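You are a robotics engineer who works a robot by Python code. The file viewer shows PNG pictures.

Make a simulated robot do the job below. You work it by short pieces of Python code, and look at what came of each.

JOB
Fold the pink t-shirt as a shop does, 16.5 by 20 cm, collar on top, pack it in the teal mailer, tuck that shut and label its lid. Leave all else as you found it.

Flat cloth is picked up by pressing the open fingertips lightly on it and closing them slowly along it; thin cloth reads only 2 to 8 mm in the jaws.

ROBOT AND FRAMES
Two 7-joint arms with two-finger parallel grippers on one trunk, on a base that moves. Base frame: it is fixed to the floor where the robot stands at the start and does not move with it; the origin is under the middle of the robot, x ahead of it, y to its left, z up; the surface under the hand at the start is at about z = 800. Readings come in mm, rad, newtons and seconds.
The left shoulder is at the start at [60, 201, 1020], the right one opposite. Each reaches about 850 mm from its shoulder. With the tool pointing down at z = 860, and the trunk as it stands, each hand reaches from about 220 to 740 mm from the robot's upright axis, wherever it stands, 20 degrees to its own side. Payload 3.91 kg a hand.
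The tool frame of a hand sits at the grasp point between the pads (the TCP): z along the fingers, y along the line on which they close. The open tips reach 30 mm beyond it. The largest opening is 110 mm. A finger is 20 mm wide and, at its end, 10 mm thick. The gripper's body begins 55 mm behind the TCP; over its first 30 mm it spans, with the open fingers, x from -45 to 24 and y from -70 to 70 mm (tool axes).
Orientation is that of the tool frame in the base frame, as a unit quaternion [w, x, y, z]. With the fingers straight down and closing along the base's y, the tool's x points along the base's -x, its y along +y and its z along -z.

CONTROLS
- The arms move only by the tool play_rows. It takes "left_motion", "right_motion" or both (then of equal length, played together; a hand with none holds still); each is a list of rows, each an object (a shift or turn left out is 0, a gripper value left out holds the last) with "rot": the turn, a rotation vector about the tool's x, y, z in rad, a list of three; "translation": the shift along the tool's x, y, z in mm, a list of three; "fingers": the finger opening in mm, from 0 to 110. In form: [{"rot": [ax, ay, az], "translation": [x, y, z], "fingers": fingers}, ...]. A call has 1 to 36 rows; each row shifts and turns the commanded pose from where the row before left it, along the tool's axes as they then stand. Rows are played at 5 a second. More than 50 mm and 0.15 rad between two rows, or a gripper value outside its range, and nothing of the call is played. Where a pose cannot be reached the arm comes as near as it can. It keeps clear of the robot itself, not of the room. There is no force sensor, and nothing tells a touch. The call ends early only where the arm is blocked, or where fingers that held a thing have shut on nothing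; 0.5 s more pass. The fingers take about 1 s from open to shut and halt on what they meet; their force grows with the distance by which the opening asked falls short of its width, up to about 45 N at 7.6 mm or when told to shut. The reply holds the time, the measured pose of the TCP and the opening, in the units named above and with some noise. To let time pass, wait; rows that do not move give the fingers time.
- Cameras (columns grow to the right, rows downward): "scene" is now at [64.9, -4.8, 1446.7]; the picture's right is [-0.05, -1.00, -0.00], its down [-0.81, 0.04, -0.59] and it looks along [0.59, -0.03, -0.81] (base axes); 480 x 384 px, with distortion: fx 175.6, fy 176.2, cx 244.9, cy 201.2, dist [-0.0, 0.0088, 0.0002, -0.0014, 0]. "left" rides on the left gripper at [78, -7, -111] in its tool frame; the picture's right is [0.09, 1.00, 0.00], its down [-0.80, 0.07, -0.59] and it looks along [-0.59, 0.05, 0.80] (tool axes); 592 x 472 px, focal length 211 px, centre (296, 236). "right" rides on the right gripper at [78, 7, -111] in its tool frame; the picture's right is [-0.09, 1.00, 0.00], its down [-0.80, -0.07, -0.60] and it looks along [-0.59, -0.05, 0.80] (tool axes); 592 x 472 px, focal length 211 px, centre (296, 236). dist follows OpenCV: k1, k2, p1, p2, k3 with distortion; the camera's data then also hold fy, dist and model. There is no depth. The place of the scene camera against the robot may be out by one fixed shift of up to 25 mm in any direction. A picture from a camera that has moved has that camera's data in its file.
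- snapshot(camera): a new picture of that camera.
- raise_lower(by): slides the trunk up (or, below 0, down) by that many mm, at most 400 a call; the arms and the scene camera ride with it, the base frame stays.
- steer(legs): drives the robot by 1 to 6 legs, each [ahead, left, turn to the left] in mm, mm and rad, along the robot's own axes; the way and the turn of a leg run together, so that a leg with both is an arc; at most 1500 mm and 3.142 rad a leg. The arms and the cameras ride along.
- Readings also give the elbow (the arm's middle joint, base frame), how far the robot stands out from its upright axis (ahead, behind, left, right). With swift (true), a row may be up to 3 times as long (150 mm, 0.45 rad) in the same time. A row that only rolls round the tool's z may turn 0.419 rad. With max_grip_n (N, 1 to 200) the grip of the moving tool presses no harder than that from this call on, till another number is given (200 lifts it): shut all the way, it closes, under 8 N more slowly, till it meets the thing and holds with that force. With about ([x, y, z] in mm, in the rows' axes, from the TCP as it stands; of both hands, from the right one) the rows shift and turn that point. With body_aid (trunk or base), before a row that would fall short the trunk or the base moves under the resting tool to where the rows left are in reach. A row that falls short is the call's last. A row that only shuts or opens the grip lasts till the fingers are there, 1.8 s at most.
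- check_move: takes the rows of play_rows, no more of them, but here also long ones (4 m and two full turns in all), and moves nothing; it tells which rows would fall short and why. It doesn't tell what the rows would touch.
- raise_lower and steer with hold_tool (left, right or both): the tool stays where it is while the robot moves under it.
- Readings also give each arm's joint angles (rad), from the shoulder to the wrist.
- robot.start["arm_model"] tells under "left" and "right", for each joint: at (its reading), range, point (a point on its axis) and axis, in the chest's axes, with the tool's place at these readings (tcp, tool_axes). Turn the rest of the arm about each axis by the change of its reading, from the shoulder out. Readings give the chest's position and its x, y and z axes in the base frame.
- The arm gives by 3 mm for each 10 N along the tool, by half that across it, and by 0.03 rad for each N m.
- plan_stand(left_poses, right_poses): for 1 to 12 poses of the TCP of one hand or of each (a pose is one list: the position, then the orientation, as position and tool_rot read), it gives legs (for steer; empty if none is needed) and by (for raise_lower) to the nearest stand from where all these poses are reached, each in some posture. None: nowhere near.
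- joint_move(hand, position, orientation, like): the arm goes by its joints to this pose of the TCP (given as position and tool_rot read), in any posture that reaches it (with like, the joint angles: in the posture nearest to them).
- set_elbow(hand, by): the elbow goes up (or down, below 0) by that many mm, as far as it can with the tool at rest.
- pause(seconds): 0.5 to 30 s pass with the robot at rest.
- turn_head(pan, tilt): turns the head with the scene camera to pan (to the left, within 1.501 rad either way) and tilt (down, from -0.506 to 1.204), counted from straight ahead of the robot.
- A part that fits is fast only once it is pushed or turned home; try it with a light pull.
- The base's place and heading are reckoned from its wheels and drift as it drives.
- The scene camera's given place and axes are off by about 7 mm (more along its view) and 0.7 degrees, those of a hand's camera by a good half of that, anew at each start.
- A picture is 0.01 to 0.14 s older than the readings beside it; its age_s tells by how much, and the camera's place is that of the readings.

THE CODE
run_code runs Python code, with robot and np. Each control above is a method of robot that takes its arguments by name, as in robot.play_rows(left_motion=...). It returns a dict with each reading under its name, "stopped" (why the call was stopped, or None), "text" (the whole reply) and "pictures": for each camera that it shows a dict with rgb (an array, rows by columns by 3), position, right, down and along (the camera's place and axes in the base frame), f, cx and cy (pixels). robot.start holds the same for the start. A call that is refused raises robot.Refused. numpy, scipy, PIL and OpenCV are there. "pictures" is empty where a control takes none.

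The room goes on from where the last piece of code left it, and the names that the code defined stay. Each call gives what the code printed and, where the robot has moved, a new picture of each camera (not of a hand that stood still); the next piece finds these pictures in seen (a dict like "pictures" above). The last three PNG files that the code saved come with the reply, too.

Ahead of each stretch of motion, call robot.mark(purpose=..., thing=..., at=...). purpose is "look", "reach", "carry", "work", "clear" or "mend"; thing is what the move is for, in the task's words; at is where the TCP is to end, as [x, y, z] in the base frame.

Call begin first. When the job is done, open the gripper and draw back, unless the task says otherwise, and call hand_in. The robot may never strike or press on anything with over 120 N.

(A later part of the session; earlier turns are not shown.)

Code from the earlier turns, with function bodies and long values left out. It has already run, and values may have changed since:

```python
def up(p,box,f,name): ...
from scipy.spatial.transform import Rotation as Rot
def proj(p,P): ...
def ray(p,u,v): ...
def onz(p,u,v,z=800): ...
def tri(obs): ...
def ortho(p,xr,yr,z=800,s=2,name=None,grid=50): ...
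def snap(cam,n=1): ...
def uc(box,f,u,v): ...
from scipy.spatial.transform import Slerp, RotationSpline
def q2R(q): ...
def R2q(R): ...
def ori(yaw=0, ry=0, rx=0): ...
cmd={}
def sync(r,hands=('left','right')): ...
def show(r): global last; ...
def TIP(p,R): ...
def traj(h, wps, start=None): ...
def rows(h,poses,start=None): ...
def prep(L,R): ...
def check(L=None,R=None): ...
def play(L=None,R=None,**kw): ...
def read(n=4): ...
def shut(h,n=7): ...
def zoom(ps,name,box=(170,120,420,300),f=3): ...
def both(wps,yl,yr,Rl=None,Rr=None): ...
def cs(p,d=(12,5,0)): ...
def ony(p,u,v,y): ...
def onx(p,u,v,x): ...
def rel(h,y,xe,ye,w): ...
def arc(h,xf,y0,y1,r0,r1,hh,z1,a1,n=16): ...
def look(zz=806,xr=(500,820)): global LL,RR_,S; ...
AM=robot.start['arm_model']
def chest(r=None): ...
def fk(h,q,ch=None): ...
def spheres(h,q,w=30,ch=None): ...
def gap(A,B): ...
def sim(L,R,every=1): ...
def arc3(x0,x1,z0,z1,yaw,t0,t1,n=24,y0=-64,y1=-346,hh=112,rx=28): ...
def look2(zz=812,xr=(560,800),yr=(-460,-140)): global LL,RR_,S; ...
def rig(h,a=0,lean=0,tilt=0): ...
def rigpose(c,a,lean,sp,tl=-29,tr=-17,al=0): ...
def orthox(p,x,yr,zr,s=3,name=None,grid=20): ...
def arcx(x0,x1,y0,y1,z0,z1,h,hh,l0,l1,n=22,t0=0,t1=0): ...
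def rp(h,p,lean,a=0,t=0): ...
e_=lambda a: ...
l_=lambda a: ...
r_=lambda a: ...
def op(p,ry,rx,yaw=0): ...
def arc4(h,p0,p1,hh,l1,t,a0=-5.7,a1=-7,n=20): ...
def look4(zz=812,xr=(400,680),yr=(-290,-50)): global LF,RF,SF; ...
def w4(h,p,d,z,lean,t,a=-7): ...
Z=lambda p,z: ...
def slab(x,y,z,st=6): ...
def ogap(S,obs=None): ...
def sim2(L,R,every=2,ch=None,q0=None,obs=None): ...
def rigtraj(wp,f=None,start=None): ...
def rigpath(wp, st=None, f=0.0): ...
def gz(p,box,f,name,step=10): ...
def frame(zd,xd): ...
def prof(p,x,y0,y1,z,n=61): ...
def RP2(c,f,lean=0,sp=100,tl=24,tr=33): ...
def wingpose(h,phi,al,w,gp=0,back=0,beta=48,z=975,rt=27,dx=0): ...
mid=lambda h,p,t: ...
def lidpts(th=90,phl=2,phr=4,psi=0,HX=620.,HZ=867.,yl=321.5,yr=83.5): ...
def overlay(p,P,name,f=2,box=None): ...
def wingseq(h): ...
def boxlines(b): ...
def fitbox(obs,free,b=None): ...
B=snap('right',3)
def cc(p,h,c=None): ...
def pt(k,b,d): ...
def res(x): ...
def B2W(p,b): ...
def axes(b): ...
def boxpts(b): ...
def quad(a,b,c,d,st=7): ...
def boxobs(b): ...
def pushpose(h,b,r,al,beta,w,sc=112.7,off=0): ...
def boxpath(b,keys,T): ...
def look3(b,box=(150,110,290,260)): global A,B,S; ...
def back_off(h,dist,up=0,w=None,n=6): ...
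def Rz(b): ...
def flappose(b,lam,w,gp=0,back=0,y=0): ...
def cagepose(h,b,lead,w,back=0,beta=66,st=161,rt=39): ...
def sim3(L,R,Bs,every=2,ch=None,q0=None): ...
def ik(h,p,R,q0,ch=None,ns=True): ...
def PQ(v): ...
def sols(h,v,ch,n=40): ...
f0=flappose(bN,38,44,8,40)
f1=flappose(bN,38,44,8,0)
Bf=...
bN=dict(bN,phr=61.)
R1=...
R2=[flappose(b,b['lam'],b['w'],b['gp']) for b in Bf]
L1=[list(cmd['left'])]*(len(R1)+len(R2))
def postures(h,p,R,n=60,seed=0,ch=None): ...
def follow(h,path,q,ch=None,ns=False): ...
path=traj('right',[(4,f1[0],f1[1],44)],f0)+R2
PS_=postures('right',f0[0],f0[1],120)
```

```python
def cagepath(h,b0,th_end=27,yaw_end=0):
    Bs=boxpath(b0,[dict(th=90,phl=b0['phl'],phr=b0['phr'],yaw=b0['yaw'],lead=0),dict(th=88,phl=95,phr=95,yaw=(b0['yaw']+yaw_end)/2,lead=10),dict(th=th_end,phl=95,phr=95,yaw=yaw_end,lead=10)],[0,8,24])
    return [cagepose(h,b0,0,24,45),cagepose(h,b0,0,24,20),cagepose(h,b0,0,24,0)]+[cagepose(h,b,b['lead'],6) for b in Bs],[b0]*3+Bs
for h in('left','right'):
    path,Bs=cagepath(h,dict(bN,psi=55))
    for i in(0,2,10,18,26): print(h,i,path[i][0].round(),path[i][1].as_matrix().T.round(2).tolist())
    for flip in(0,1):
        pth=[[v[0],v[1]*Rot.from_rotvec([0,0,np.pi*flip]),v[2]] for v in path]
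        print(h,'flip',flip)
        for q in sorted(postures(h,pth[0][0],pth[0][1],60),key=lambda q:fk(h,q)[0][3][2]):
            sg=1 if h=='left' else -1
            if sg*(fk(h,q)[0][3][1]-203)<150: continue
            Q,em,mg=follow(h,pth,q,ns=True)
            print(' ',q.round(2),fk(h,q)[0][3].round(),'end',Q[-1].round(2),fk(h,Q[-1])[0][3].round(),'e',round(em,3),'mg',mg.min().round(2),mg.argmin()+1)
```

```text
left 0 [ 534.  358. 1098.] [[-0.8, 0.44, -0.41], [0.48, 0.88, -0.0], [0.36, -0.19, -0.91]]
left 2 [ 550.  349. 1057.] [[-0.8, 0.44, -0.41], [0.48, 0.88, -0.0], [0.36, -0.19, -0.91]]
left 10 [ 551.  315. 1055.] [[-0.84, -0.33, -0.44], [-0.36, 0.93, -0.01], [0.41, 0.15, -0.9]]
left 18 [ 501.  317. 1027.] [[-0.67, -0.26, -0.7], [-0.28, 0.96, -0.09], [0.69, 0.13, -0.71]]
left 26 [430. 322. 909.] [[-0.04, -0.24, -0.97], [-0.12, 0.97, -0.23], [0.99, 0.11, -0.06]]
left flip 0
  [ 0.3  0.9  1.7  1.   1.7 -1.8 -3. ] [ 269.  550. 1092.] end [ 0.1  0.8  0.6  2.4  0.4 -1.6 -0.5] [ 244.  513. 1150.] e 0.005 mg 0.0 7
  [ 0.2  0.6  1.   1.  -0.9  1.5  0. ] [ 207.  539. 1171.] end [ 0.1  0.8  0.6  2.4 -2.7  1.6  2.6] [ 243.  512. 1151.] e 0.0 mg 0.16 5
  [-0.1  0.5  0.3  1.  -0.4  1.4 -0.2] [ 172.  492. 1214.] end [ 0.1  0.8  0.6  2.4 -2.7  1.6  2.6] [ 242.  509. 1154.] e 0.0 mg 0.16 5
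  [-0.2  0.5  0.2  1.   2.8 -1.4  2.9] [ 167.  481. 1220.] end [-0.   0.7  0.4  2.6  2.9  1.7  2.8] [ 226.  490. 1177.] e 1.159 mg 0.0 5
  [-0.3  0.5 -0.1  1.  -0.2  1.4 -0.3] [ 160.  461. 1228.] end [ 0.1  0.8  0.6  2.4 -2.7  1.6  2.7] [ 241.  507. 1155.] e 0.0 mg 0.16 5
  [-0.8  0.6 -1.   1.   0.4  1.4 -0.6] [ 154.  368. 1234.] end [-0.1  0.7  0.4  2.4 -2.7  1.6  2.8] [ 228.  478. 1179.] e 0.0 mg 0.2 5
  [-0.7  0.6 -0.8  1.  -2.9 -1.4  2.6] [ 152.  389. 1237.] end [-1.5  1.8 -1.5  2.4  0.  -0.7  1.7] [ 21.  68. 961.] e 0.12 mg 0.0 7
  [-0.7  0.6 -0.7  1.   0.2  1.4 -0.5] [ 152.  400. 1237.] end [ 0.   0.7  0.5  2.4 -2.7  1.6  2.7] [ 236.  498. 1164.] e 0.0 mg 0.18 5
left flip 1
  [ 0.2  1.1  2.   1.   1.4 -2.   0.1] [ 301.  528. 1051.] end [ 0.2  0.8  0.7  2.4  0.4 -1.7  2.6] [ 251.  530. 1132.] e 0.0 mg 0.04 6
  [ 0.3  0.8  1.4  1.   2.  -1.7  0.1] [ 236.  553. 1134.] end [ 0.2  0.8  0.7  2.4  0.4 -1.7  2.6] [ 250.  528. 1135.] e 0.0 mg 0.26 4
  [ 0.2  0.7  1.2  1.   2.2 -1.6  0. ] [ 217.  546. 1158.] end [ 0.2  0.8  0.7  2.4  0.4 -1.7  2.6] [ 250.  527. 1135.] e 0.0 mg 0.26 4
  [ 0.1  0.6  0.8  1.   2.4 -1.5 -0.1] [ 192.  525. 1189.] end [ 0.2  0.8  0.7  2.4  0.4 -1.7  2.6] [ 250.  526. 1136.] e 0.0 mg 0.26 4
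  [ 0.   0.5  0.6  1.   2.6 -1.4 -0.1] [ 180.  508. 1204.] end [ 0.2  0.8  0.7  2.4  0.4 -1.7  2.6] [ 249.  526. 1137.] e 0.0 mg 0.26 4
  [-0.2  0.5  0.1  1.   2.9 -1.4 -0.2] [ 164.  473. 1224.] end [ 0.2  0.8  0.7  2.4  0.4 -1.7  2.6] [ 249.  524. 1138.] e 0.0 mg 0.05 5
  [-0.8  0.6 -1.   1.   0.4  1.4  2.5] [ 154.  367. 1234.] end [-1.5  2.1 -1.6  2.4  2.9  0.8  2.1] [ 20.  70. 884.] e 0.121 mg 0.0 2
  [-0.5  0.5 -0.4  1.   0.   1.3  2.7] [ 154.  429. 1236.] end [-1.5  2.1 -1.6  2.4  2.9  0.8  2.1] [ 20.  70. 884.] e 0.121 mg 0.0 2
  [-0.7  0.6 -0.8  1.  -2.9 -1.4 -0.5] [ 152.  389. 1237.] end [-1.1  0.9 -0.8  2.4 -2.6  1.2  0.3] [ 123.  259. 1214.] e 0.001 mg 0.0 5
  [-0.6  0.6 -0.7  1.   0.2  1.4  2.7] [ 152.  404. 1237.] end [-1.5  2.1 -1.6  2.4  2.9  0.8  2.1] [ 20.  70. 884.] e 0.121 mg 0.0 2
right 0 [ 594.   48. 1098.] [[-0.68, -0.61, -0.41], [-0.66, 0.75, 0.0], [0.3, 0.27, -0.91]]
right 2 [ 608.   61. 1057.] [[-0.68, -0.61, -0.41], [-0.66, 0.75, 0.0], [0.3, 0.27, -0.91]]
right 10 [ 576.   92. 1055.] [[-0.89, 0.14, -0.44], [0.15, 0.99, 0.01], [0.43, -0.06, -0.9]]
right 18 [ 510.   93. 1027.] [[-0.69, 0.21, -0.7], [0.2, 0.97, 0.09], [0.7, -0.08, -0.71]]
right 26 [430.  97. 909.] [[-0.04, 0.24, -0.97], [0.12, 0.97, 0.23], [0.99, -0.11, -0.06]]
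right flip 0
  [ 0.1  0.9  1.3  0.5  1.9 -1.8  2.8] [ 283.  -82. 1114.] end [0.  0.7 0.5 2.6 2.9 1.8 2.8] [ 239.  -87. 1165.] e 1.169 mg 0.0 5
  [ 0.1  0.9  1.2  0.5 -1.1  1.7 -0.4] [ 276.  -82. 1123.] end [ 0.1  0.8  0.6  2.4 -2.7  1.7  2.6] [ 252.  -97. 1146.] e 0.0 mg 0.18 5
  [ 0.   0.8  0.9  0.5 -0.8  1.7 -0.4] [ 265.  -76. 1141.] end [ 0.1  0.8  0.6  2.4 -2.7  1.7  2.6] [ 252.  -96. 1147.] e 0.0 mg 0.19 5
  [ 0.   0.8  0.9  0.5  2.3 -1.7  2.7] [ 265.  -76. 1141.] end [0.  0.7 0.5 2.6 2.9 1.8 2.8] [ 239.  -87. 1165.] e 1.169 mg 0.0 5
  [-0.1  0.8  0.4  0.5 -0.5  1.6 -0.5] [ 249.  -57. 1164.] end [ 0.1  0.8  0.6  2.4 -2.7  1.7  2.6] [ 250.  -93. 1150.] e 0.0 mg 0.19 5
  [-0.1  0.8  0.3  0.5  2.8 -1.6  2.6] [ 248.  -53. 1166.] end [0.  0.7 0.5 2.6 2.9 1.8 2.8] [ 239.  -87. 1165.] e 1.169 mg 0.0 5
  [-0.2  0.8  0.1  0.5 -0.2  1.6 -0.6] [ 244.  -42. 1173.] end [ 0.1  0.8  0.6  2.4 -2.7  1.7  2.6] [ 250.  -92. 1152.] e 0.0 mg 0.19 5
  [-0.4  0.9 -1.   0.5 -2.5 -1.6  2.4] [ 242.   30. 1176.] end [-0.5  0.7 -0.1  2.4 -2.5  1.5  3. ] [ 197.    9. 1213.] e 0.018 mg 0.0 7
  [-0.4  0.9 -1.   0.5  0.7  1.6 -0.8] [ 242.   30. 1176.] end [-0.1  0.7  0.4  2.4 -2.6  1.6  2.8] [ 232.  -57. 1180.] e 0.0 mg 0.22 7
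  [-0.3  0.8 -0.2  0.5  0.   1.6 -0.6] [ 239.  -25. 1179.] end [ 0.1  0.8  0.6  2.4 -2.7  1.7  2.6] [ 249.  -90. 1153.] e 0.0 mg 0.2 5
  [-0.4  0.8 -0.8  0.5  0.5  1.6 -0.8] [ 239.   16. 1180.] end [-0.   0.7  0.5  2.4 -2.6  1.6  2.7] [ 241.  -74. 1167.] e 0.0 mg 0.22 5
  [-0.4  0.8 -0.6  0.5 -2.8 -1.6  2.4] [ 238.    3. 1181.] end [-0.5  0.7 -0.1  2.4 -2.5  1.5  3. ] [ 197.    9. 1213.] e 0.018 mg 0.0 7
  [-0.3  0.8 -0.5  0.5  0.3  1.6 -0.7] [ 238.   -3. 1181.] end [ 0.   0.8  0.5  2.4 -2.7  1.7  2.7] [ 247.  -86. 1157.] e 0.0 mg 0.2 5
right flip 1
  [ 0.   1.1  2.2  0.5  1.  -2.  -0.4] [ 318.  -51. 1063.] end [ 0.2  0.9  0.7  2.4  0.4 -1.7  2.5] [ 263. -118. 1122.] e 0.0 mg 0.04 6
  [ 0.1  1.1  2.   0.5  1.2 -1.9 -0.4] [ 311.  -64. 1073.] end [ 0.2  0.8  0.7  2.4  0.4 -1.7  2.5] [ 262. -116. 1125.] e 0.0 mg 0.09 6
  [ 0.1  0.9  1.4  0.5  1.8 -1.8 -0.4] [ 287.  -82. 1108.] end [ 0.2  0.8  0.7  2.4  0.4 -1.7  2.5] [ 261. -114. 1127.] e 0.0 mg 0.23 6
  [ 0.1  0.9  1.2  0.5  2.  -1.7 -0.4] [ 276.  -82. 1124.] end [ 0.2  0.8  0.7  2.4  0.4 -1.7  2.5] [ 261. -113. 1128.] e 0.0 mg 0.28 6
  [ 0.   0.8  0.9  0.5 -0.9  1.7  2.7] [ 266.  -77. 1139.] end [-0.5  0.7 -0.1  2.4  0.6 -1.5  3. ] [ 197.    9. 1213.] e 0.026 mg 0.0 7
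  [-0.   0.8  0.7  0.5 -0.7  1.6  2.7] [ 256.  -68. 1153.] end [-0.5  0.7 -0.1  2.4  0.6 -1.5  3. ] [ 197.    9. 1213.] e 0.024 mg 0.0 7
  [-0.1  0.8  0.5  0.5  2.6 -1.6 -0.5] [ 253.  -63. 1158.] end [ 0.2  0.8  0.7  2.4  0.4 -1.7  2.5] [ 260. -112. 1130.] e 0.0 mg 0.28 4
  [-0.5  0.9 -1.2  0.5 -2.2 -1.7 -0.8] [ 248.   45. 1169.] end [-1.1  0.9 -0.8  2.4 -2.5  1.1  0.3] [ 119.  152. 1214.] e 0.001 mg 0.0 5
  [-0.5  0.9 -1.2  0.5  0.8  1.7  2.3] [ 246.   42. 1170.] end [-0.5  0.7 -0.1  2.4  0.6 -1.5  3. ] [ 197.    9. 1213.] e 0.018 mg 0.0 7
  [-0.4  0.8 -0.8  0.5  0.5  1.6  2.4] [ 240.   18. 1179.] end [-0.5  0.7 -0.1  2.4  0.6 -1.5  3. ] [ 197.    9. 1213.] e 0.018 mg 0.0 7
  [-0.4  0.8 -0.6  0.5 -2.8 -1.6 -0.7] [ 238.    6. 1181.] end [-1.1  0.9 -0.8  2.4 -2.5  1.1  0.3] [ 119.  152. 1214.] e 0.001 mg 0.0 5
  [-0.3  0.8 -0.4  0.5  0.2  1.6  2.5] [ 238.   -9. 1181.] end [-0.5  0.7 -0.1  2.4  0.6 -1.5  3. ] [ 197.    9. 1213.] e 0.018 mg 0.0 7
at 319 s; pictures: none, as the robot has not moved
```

```python
FL=Rot.from_rotvec([0,0,np.pi])
def flapL(b,lam,w,gp=0,back=0,y=0):
    v=flappose(b,lam,w,gp,back,y); return [v[0],v[1]*FL,v[2]]
for y in(0,20):
    f0=flapL(bN,38,44,8,36,y); f1=flapL(bN,38,44,8,0,y)
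    L1=traj('left',[(6,(500,330,1145),Slerp([0,1],Rot.concatenate([cmd['left'][1],f0[1]]))(.55),50),(5,f0[0],f0[1],44),(4,f1[0],f1[1],44)])
    L2=[flapL(b,b['lam'],b['w'],b['gp'],0,y) for b in Bf]
    r=check(L1+L2,None)
    q=sim3(L1+L2,[list(cmd['right'])]*(len(L1)+len(L2)),[bN]*len(L1)+Bf,2)
```

```text
left 30 rows; max step 43.7 0.156
left hand would fall short: row 27, 28, 29, 30 (row 27: the arm would meet the other arm; short by 4.0 mm and 0.052 rad; another posture of the arm reaches the last pose; with body_aid the robot looks for a place from which the rows are in reach)
0 (279, 'upper', 'upper') L (174, 'body', 'lwing') (129, 'lwing') R (139, 'body', 'rwing') (135, 'front') e 0.0 0.0 [ 1.3  0.2  1.4 -1.5] [ 1.6 -0.7  1.2 -0.6] top 0
2 (272, 'finger', 'finger') L (159, 'body', 'lwing') (84, 'lwing') R (139, 'body', 'rwing') (135, 'front') e 0.0 0.0 [ 1.2 -0.   1.4 -1.2] [ 1.6 -0.6  1.2 -0.6] top 0
4 (239, 'finger', 'finger') L (130, 'body', 'flap') (78, 'lwing') R (139, 'body', 'rwing') (135, 'front') e 0.0 0.0 [ 1.1 -0.3  1.4 -1. ] [ 1.6 -0.6  1.2 -0.6] top 0
6 (191, 'body', 'body') L (106, 'body', 'flap') (37, 'flap') R (139, 'body', 'rwing') (135, 'front') e 0.0 0.0 [ 1.  -0.6  1.4 -0.8] [ 1.6 -0.5  1.2 -0.7] top 0
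8 (129, 'body', 'body') L (97, 'body', 'flap') (14, 'flap') R (139, 'body', 'rwing') (135, 'front') e 0.0 0.0 [ 0.7 -0.9  1.5 -0.8] [ 1.6 -0.5  1.2 -0.7] top 1177
10 (99, 'body', 'body') L (89, 'body', 'flap') (10, 'flap') R (139, 'body', 'rwing') (135, 'front') e 0.0 0.0 [ 0.4 -1.2  1.6 -0.8] [ 1.6 -0.5  1.2 -0.7] top 1256
12 (102, 'body', 'body') L (73, 'body', 'flap') (11, 'flap') R (139, 'body', 'rwing') (135, 'front') e 0.0 0.0 [ 0.3 -1.2  1.6 -0.9] [ 1.6 -0.4  1.1 -0.7] top 1247
14 (101, 'body', 'body') L (54, 'body', 'flap') (5, 'flap') R (139, 'body', 'rwing') (135, 'front') e 0.0 0.0 [ 0.4 -1.3  1.5 -0.8] [ 1.6 -0.4  1.1 -0.8] top 1227
16 (101, 'body', 'body') L (54, 'body', 'flap') (-2, 'flap') R (137, 'body', 'rwing') (135, 'front') e 0.0 0.0 [ 0.4 -1.3  1.5 -0.8] [ 1.6 -0.4  1.1 -0.8] top 1227
18 (88, 'body', 'body') L (52, 'body', 'flap') (-3, 'flap') R (137, 'body', 'rwing') (135, 'front') e 0.0 0.0 [ 0.8 -1.4  1.4 -0.6] [ 1.6 -0.3  1.1 -0.8] top 1224
20 (65, 'fore', 'body') L (50, 'body', 'flap') (-3, 'flap') R (137, 'body', 'rwing') (135, 'front') e 0.0 0.0 [ 1.2 -1.7  1.3 -0.2] [ 1.6 -0.3  1.1 -0.8] top 1135
22 (22, 'fore', 'body') L (49, 'body', 'flap') (-2, 'flap') R (127, 'body', 'flap') (135, 'front') e 0.0 0.0 [ 1.4 -2.1  1.3  0.1] [ 1.6 -0.3  1.1 -0.8] top 1117
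24 (11, 'fore', 'body') L (48, 'body', 'flap') (-2, 'flap') R (119, 'body', 'flap') (135, 'front') e 0.0 0.0 [ 1.5 -2.4  1.4  0.3] [ 1.6 -0.3  1.1 -0.9] top 1108
26 (-17, 'fore', 'finger') L (47, 'body', 'flap') (-2, 'flap') R (117, 'body', 'flap') (133, 'flap') e 0.0 0.0 [ 1.6 -2.6  1.5  0.4] [ 1.6 -0.3  1.1 -0.9] top 1098
28 (-11, 'fore', 'finger') L (46, 'body', 'flap') (-1, 'flap') R (120, 'body', 'flap') (127, 'flap') e 0.0 0.0 [ 1.6 -2.8  1.6  0.5] [ 1.6 -0.2  1.1 -0.9] top 1089
29 (6, 'fore', 'finger') L (46, 'body', 'flap') (-1, 'flap') R (123, 'body', 'flap') (126, 'flap') e 0.0 0.0 [ 1.6 -2.9  1.6  0.6] [ 1.6 -0.2  1.1 -0.9] top 1084
left 30 rows; max step 45.1 0.156
every row is in reach
0 (279, 'upper', 'upper') L (172, 'body', 'lwing') (127, 'lwing') R (139, 'body', 'rwing') (135, 'front') e 0.0 0.0 [ 1.3  0.2  1.4 -1.5] [ 1.6 -0.7  1.2 -0.6] top 0
2 (269, 'finger', 'finger') L (158, 'body', 'lwing') (81, 'lwing') R (139, 'body', 'rwing') (135, 'front') e 0.0 0.0 [ 1.2 -0.   1.4 -1.2] [ 1.6 -0.6  1.2 -0.6] top 0
4 (238, 'finger', 'finger') L (129, 'body', 'flap') (78, 'lwing') R (139, 'body', 'rwing') (135, 'front') e 0.0 0.0 [ 1.1 -0.3  1.4 -1. ] [ 1.6 -0.6  1.2 -0.6] top 0
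6 (194, 'body', 'body') L (107, 'body', 'flap') (37, 'flap') R (139, 'body', 'rwing') (135, 'front') e 0.0 0.0 [ 1.  -0.6  1.4 -0.8] [ 1.6 -0.5  1.2 -0.7] top 0
8 (140, 'body', 'body') L (97, 'body', 'flap') (14, 'flap') R (139, 'body', 'rwing') (135, 'front') e 0.0 0.0 [ 0.7 -0.9  1.5 -0.8] [ 1.6 -0.5  1.2 -0.7] top 1156
10 (112, 'body', 'body') L (89, 'body', 'flap') (10, 'flap') R (139, 'body', 'rwing') (135, 'front') e 0.0 0.0 [ 0.5 -1.2  1.5 -0.8] [ 1.6 -0.5  1.2 -0.7] top 1256
12 (114, 'body', 'body') L (73, 'body', 'flap') (11, 'flap') R (139, 'body', 'rwing') (135, 'front') e 0.0 0.0 [ 0.5 -1.2  1.6 -0.8] [ 1.6 -0.4  1.1 -0.7] top 1247
14 (114, 'body', 'body') L (54, 'body', 'flap') (5, 'flap') R (139, 'body', 'rwing') (135, 'front') e 0.0 0.0 [ 0.6 -1.3  1.5 -0.8] [ 1.6 -0.4  1.1 -0.8] top 1227
16 (114, 'body', 'body') L (54, 'body', 'flap') (-3, 'flap') R (137, 'body', 'rwing') (135, 'front') e 0.0 0.0 [ 0.6 -1.3  1.5 -0.8] [ 1.6 -0.4  1.1 -0.8] top 1227
18 (102, 'body', 'body') L (52, 'body', 'flap') (-3, 'flap') R (137, 'body', 'rwing') (135, 'front') e 0.0 0.0 [ 0.9 -1.4  1.4 -0.6] [ 1.6 -0.3  1.1 -0.8] top 1224
20 (77, 'fore', 'body') L (50, 'body', 'flap') (-3, 'flap') R (137, 'body', 'rwing') (135, 'front') e 0.0 0.0 [ 1.3 -1.7  1.2 -0.2] [ 1.6 -0.3  1.1 -0.8] top 1135
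22 (38, 'fore', 'body') L (49, 'body', 'flap') (-3, 'flap') R (127, 'body', 'flap') (135, 'front') e 0.0 0.0 [ 1.5 -2.1  1.3  0.1] [ 1.6 -0.3  1.1 -0.8] top 1117
24 (29, 'fore', 'body') L (48, 'body', 'flap') (-2, 'flap') R (119, 'body', 'flap') (135, 'front') e 0.0 0.0 [ 1.6 -2.4  1.4  0.3] [ 1.6 -0.3  1.1 -0.9] top 1108
26 (1, 'fore', 'finger') L (47, 'body', 'flap') (-2, 'flap') R (117, 'body', 'flap') (133, 'flap') e 0.0 0.0 [ 1.7 -2.6  1.5  0.4] [ 1.6 -0.3  1.1 -0.9] top 1098
28 (5, 'fore', 'finger') L (46, 'body', 'flap') (-2, 'flap') R (120, 'body', 'flap') (127, 'flap') e 0.0 0.0 [ 1.7 -2.8  1.6  0.6] [ 1.6 -0.2  1.1 -0.9] top 1065
29 (19, 'fore', 'finger') L (46, 'body', 'flap') (-2, 'flap') R (123, 'body', 'flap') (126, 'flap') e 0.0 0.0 [ 1.7 -2.9  1.6  0.6] [ 1.6 -0.2  1.1 -0.9] top 1062
at 319 s; pictures: scene
```

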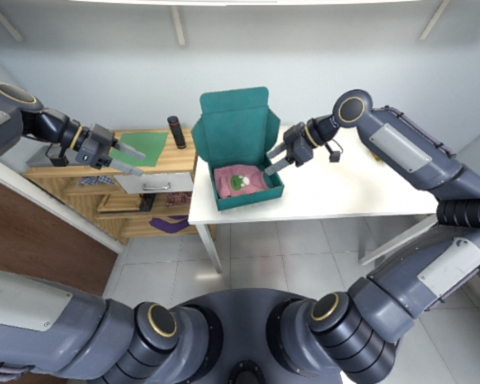

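```python
YF=20
f0=flapL(bN,38,44,8,36,YF); f1=flapL(bN,38,44,8,0,YF)
L1=traj('left',[(7,(500,335,1145),Slerp([0,1],Rot.concatenate([cmd['left'][1],f0[1]]))(.58),50),(5,f0[0],f0[1],44)])
L1b=traj('left',[(4,f1[0],f1[1],44)],f0)
L2=[flapL(b,b['lam'],b['w'],b['gp'],0,YF) for b in Bf]
cR=cagepose('right',bN,0,24,45); wR=[cR[0]+[-20,-45,15],cR[1],24]
R1=traj('right',[(6,(480,20,1095),Slerp([0,1],Rot.concatenate([cmd['right'][1],cR[1]]))(.5),40),(6,wR[0],wR[1],24)])
LL=L1+L1b+L2; RR=R1+[R1[-1]]*(len(LL)-len(R1))
r=check(LL,RR)
q=sim3(LL,RR,[bN]*(len(L1)+4)+Bf,3)
```

```text
left 31 rows; max step 36.7 0.156
right 31 rows; max step 25.1 0.059
every row is in reach
0 (279, 'upper', 'upper') L (178, 'body', 'lwing') (135, 'lwing') R (138, 'body', 'rwing') (139, 'rwing') e 0.0 0.0 [ 1.3  0.2  1.5 -1.5] [ 1.6 -0.7  1.3 -0.5] top 0
3 (279, 'upper', 'upper') L (159, 'body', 'flap') (83, 'lwing') R (147, 'body', 'rwing') (111, 'rwing') e 0.0 0.0 [ 1.2 -0.1  1.4 -1.2] [ 1.3 -0.6  1.4 -0.6] top 0
6 (247, 'body', 'body') L (119, 'body', 'flap') (62, 'flap') R (151, 'body', 'rwing') (92, 'rwing') e 0.0 0.0 [ 1.  -0.5  1.4 -0.9] [ 1.1 -0.6  1.5 -0.5] top 0
9 (161, 'body', 'body') L (100, 'body', 'flap') (18, 'flap') R (149, 'body', 'rwing') (75, 'rwing') e 0.0 0.0 [ 0.8 -0.9  1.5 -0.8] [ 0.8 -0.7  1.6 -0.5] top 1205
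12 (107, 'body', 'body') L (80, 'body', 'flap') (5, 'flap') R (125, 'body', 'flap') (59, 'rwing') e 0.0 0.0 [ 0.5 -1.2  1.5 -0.8] [ 0.6 -0.7  1.7 -0.5] top 1249
15 (111, 'wrist', 'body') L (54, 'body', 'flap') (5, 'flap') R (125, 'body', 'flap') (59, 'rwing') e 0.0 0.0 [ 0.6 -1.3  1.5 -0.8] [ 0.6 -0.7  1.7 -0.5] top 1227
18 (109, 'wrist', 'body') L (53, 'body', 'flap') (-3, 'flap') R (122, 'body', 'flap') (59, 'rwing') e 0.0 0.0 [ 0.7 -1.4  1.5 -0.7] [ 0.6 -0.7  1.7 -0.5] top 1227
21 (110, 'wrist', 'body') L (50, 'body', 'flap') (-3, 'flap') R (104, 'body', 'flap') (59, 'rwing') e 0.0 0.0 [ 1.3 -1.7  1.2 -0.2] [ 0.6 -0.6  1.7 -0.5] top 1209
24 (111, 'body', 'body') L (48, 'body', 'flap') (-3, 'flap') R (106, 'body', 'flap') (59, 'rwing') e 0.0 0.0 [ 1.6 -2.2  1.3  0.2] [ 0.6 -0.6  1.7 -0.5] top 1209
27 (128, 'body', 'body') L (47, 'body', 'flap') (-2, 'flap') R (120, 'body', 'flap') (59, 'rwing') e 0.0 0.0 [ 1.7 -2.6  1.5  0.4] [ 0.6 -0.6  1.7 -0.5] top 1209
30 (145, 'body', 'finger') L (46, 'body', 'flap') (-2, 'flap') R (138, 'body', 'flap') (59, 'rwing') e 0.0 0.0 [ 1.7 -2.9  1.6  0.6] [ 0.6 -0.6  1.7 -0.5] top 1209
at 319 s; pictures: scene
```

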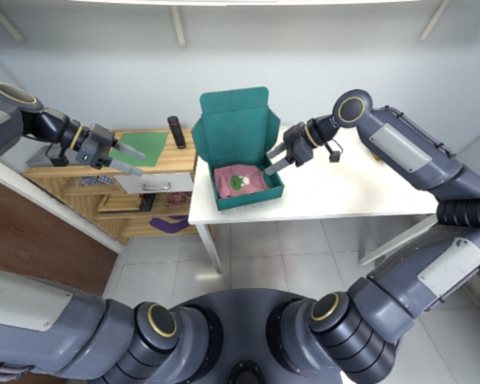

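```python
robot.mark(purpose='reach',thing="the mailer's front flap",at=[float(a) for a in f0[0]])
r=play(L1,R1)
look3(bN,(170,60,310,200))
```

```text
t 322.4 stopped None base [-50.1, 200.8, 0.003] chest z 928.7
  left [ 585.   222.9 1147.7] err [-0.5  0.6 -0.5] [-0. -0.  0.] w 44.9 elb [225.0, 361.0, 1187.0] q [-0.543, 0.834, 0.302, 0.562, -0.99, 1.503, -0.82]
  right [ 574.7    3.3 1111.6] err [ 0.3 -0.  -1.8] [0. 0. 0.] w 24.0 elb [253.0, -114.0, 1135.0] q [0.161, 0.806, 1.169, 0.572, -1.014, 1.751, -0.412]
   ["left joints allow a turn about the tool's z of: [2.094, -3.84]", "right joints allow a turn about the tool's z of: [3.491, -2.618]"]
at 322 s; pictures: scene, right, left, a.png, b.png, c.png
```

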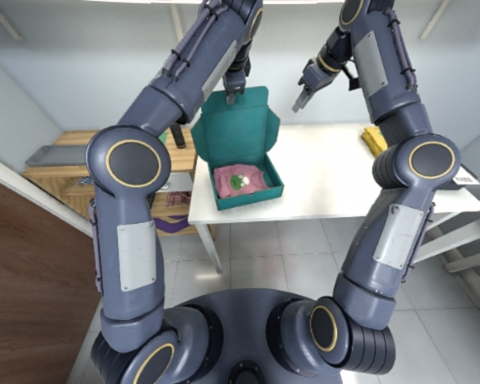

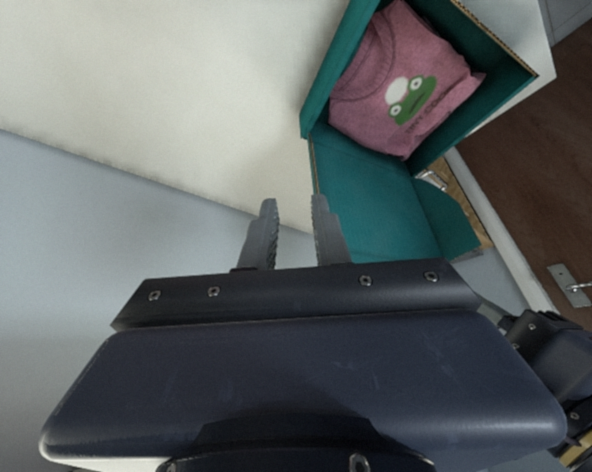

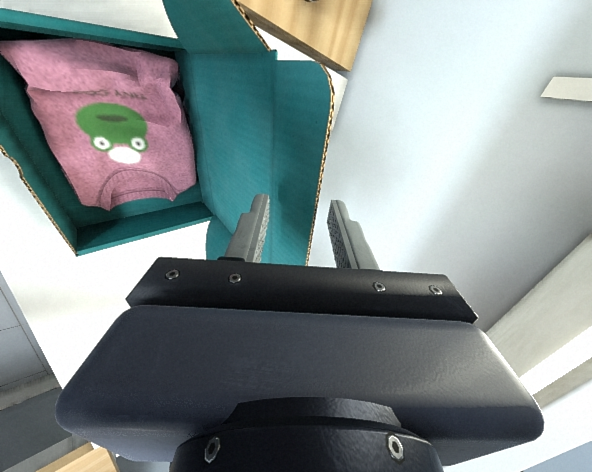

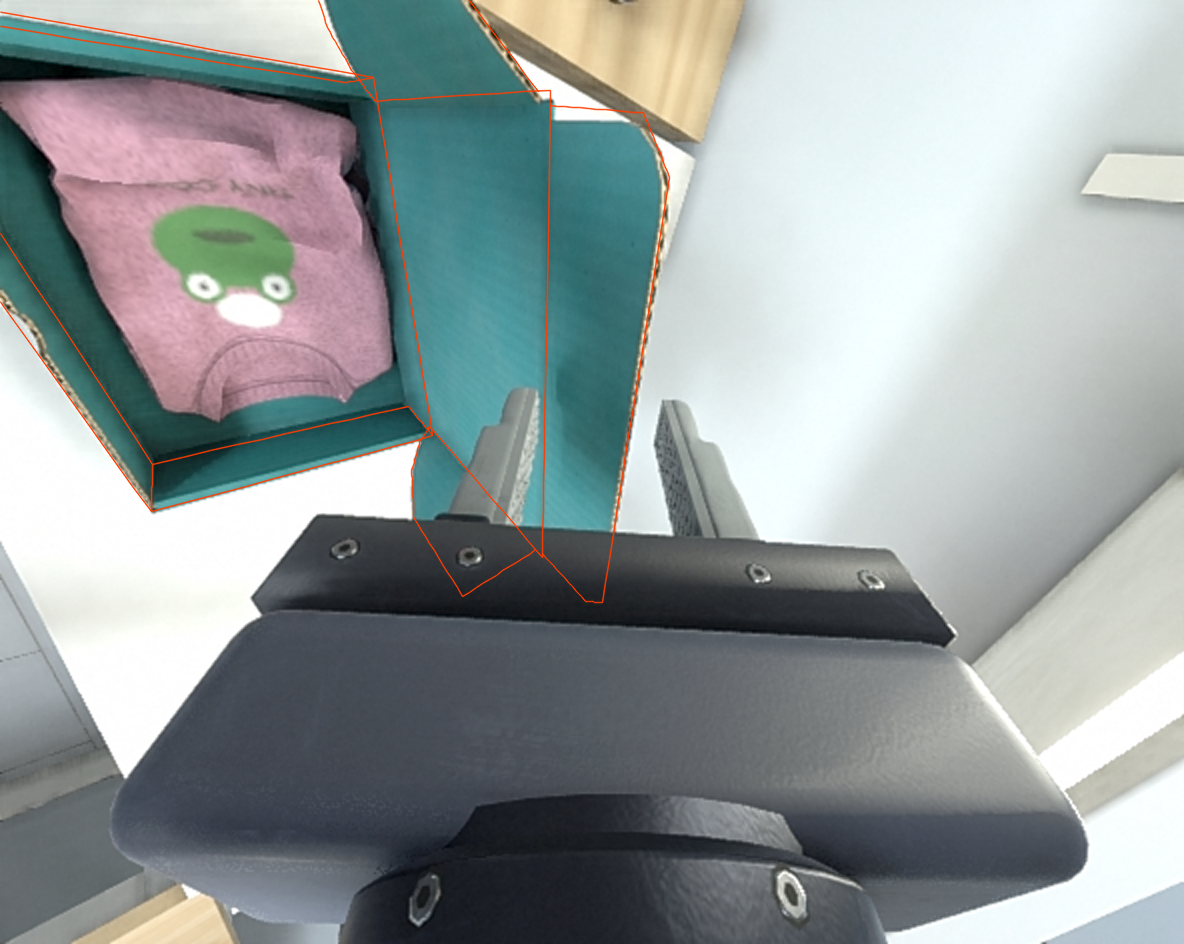

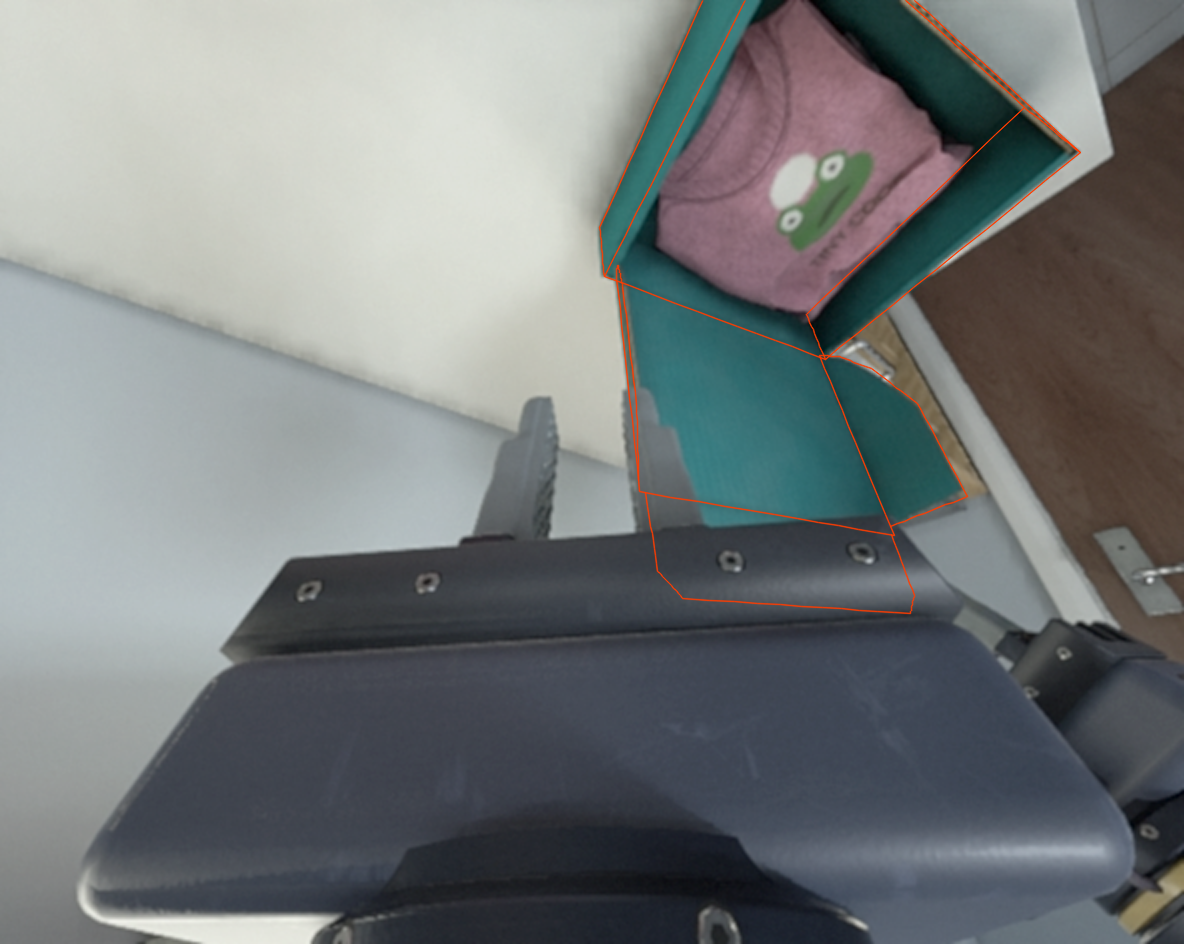

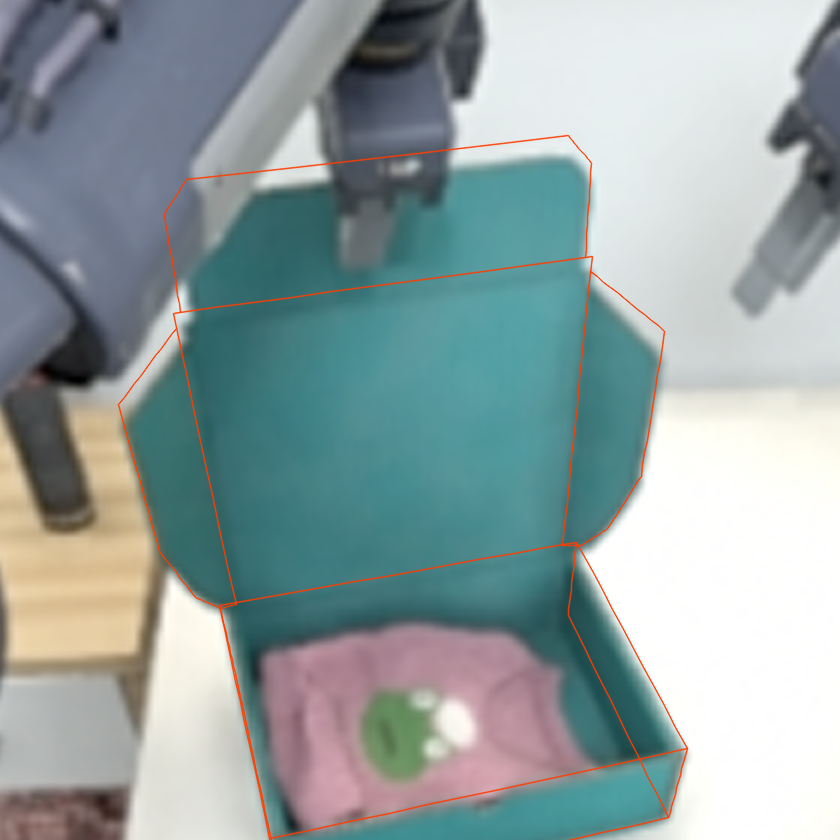

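```python
Bf=boxpath(bN,[dict(psi=0,lam=38,w=44,gp=8),dict(psi=0,lam=38,w=28,gp=0),dict(psi=45,lam=27,w=21,gp=0),dict(psi=102,lam=14,w=12.5,gp=0)],[0,2,8,16])
L2=[flapL(b,b['lam'],b['w'],b['gp'],0,YF) for b in Bf]
L1b=traj('left',[(4,f1[0],f1[1],44)])
r=check(L1b+L2,None)
if 'every row' in r['text']:
    robot.mark(purpose='work',thing="fold the mailer's front flap",at=[float(a) for a in L2[-1][0]])
    r=play(L1b+L2[:8],None)
    look3(Bf[7],(170,60,310,200))
```

```text
left 20 rows; max step 9.0 0.129
every row is in reach
t 326.4 stopped stopped in row 12 (left hand): the held thing left the tool; the commanded pose is now the measured one base [-50.1, 200.8, 0.003] chest z 930.0
  left [ 574.8  221.1 1100.2] err [-1.4  0.9 -0.5] [ 0. -0.  0.] w 12.6 elb [166.0, 397.0, 1230.0] q [-0.618, 0.6, 0.075, 1.414, -1.634, 0.965, 0.03]
  right [ 574.5    3.4 1111.7] err [ 0.1  0.1 -1.7] [0. 0. 0.] w 24.0 elb [252.0, -116.0, 1136.0] q [0.164, 0.806, 1.169, 0.579, -1.012, 1.747, -0.408]
   ["left joints allow a turn about the tool's z of: [2.967, -2.967]", 'stopped in row 12 (left hand): the held thing left the tool; the commanded pose is now the measured one']
at 327 s; pictures: scene, left, a.png, b.png, c.png
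```

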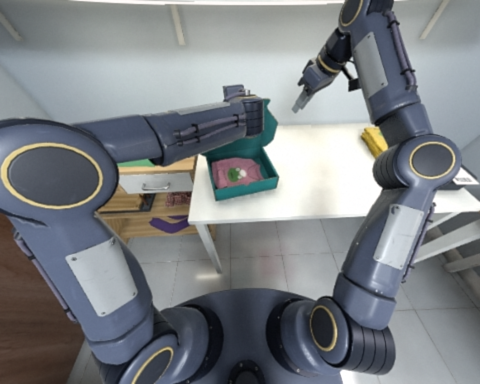

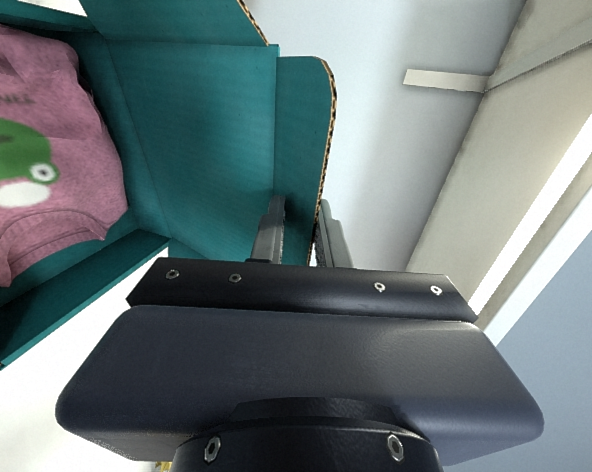

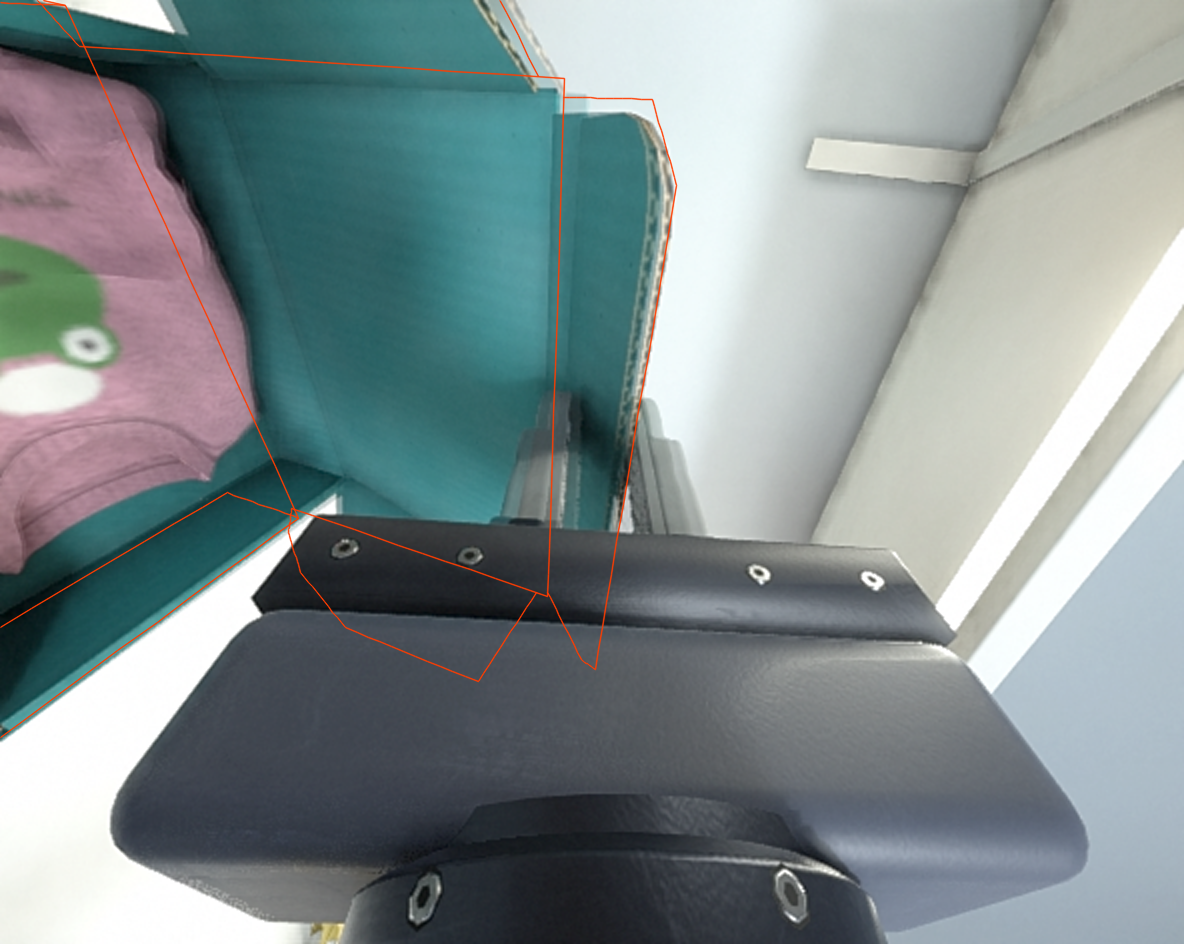

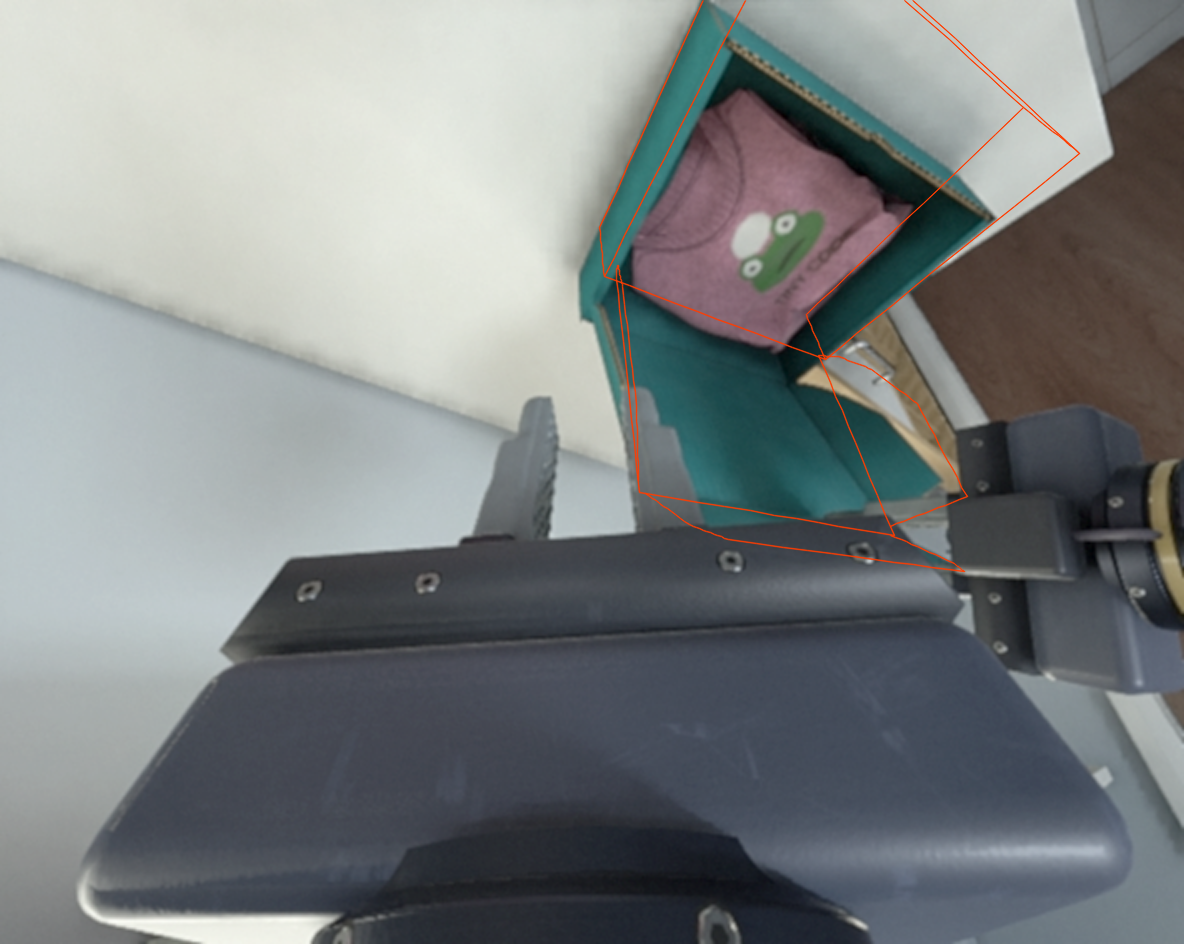

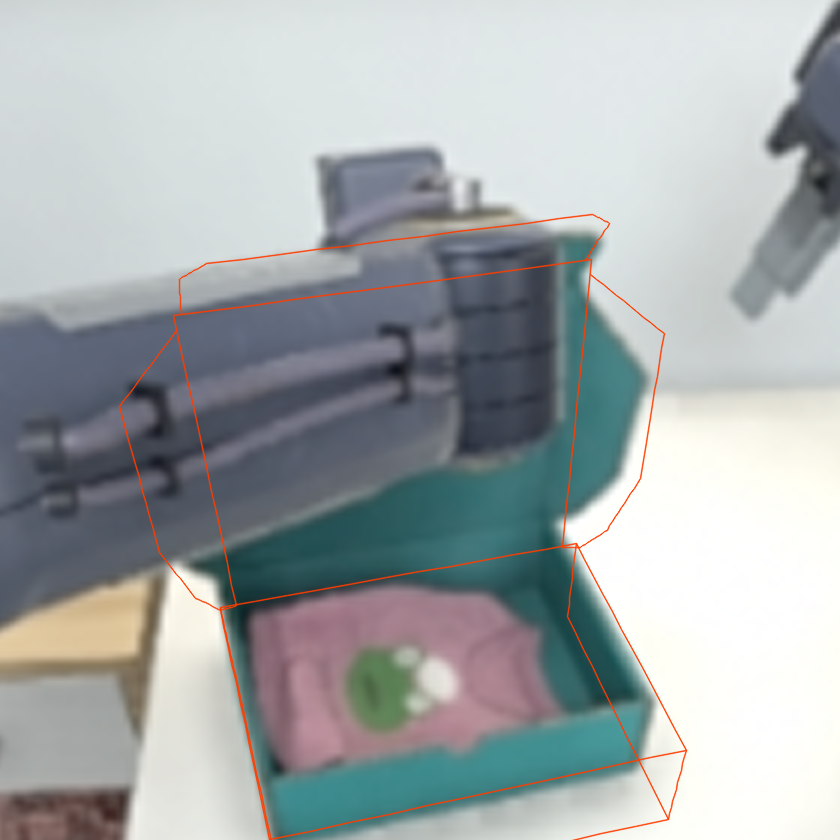

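```python
print(r['text'])
A=cc(snap('left',3),'left'); B=cc(snap('right',3),'right'); S=cs(snap('scene',6),(12,5,0))
gz(A,(0,0,400,400),3,'a.png',20); gz(B,(270,0,592,300),3,'b.png',20); gz(S,(180,80,300,220),7,'c.png',10)
```

```text
time_s: 326.4
left_position: [574.8, 221.1, 1100.2]
left_tool_rot: [0.367, 0.51, 0.633, 0.453]
left_width: 12.6
left_joint angles: [-0.618, 0.6, 0.075, 1.414, -1.634, 0.965, 0.03]
left_elbow: [166.0, 397.0, 1230.0]
right_position: [574.5, 3.4, 1111.7]
right_tool_rot: [0.193, -0.347, 0.915, 0.073]
right_width: 24.0
right_joint angles: [0.164, 0.806, 1.169, 0.579, -1.012, 1.747, -0.408]
right_elbow: [252.0, -116.0, 1136.0]
left joints allow a turn about the tool's z of: [2.967, -2.967]
trunk travel left (down, up): [-374.0, 216.0]
robot x, y, heading: [-50.1, 200.8, 0.003]
stands out: [660.0, 290.0, 300.0, 390.0]
chest position: [-47.0, 202.3, 930.0]
chest axes: [[1.0, 0.0029, -0.0023], [-0.0029, 1.0, 0.0006], [0.0023, -0.0006, 1.0]]
head pan, tilt: [-0.049, 0.941]
stopped in row 12 (left hand): the held thing left the tool; the commanded pose is now the measured one
at 327 s; pictures: a.png, b.png, c.png
```

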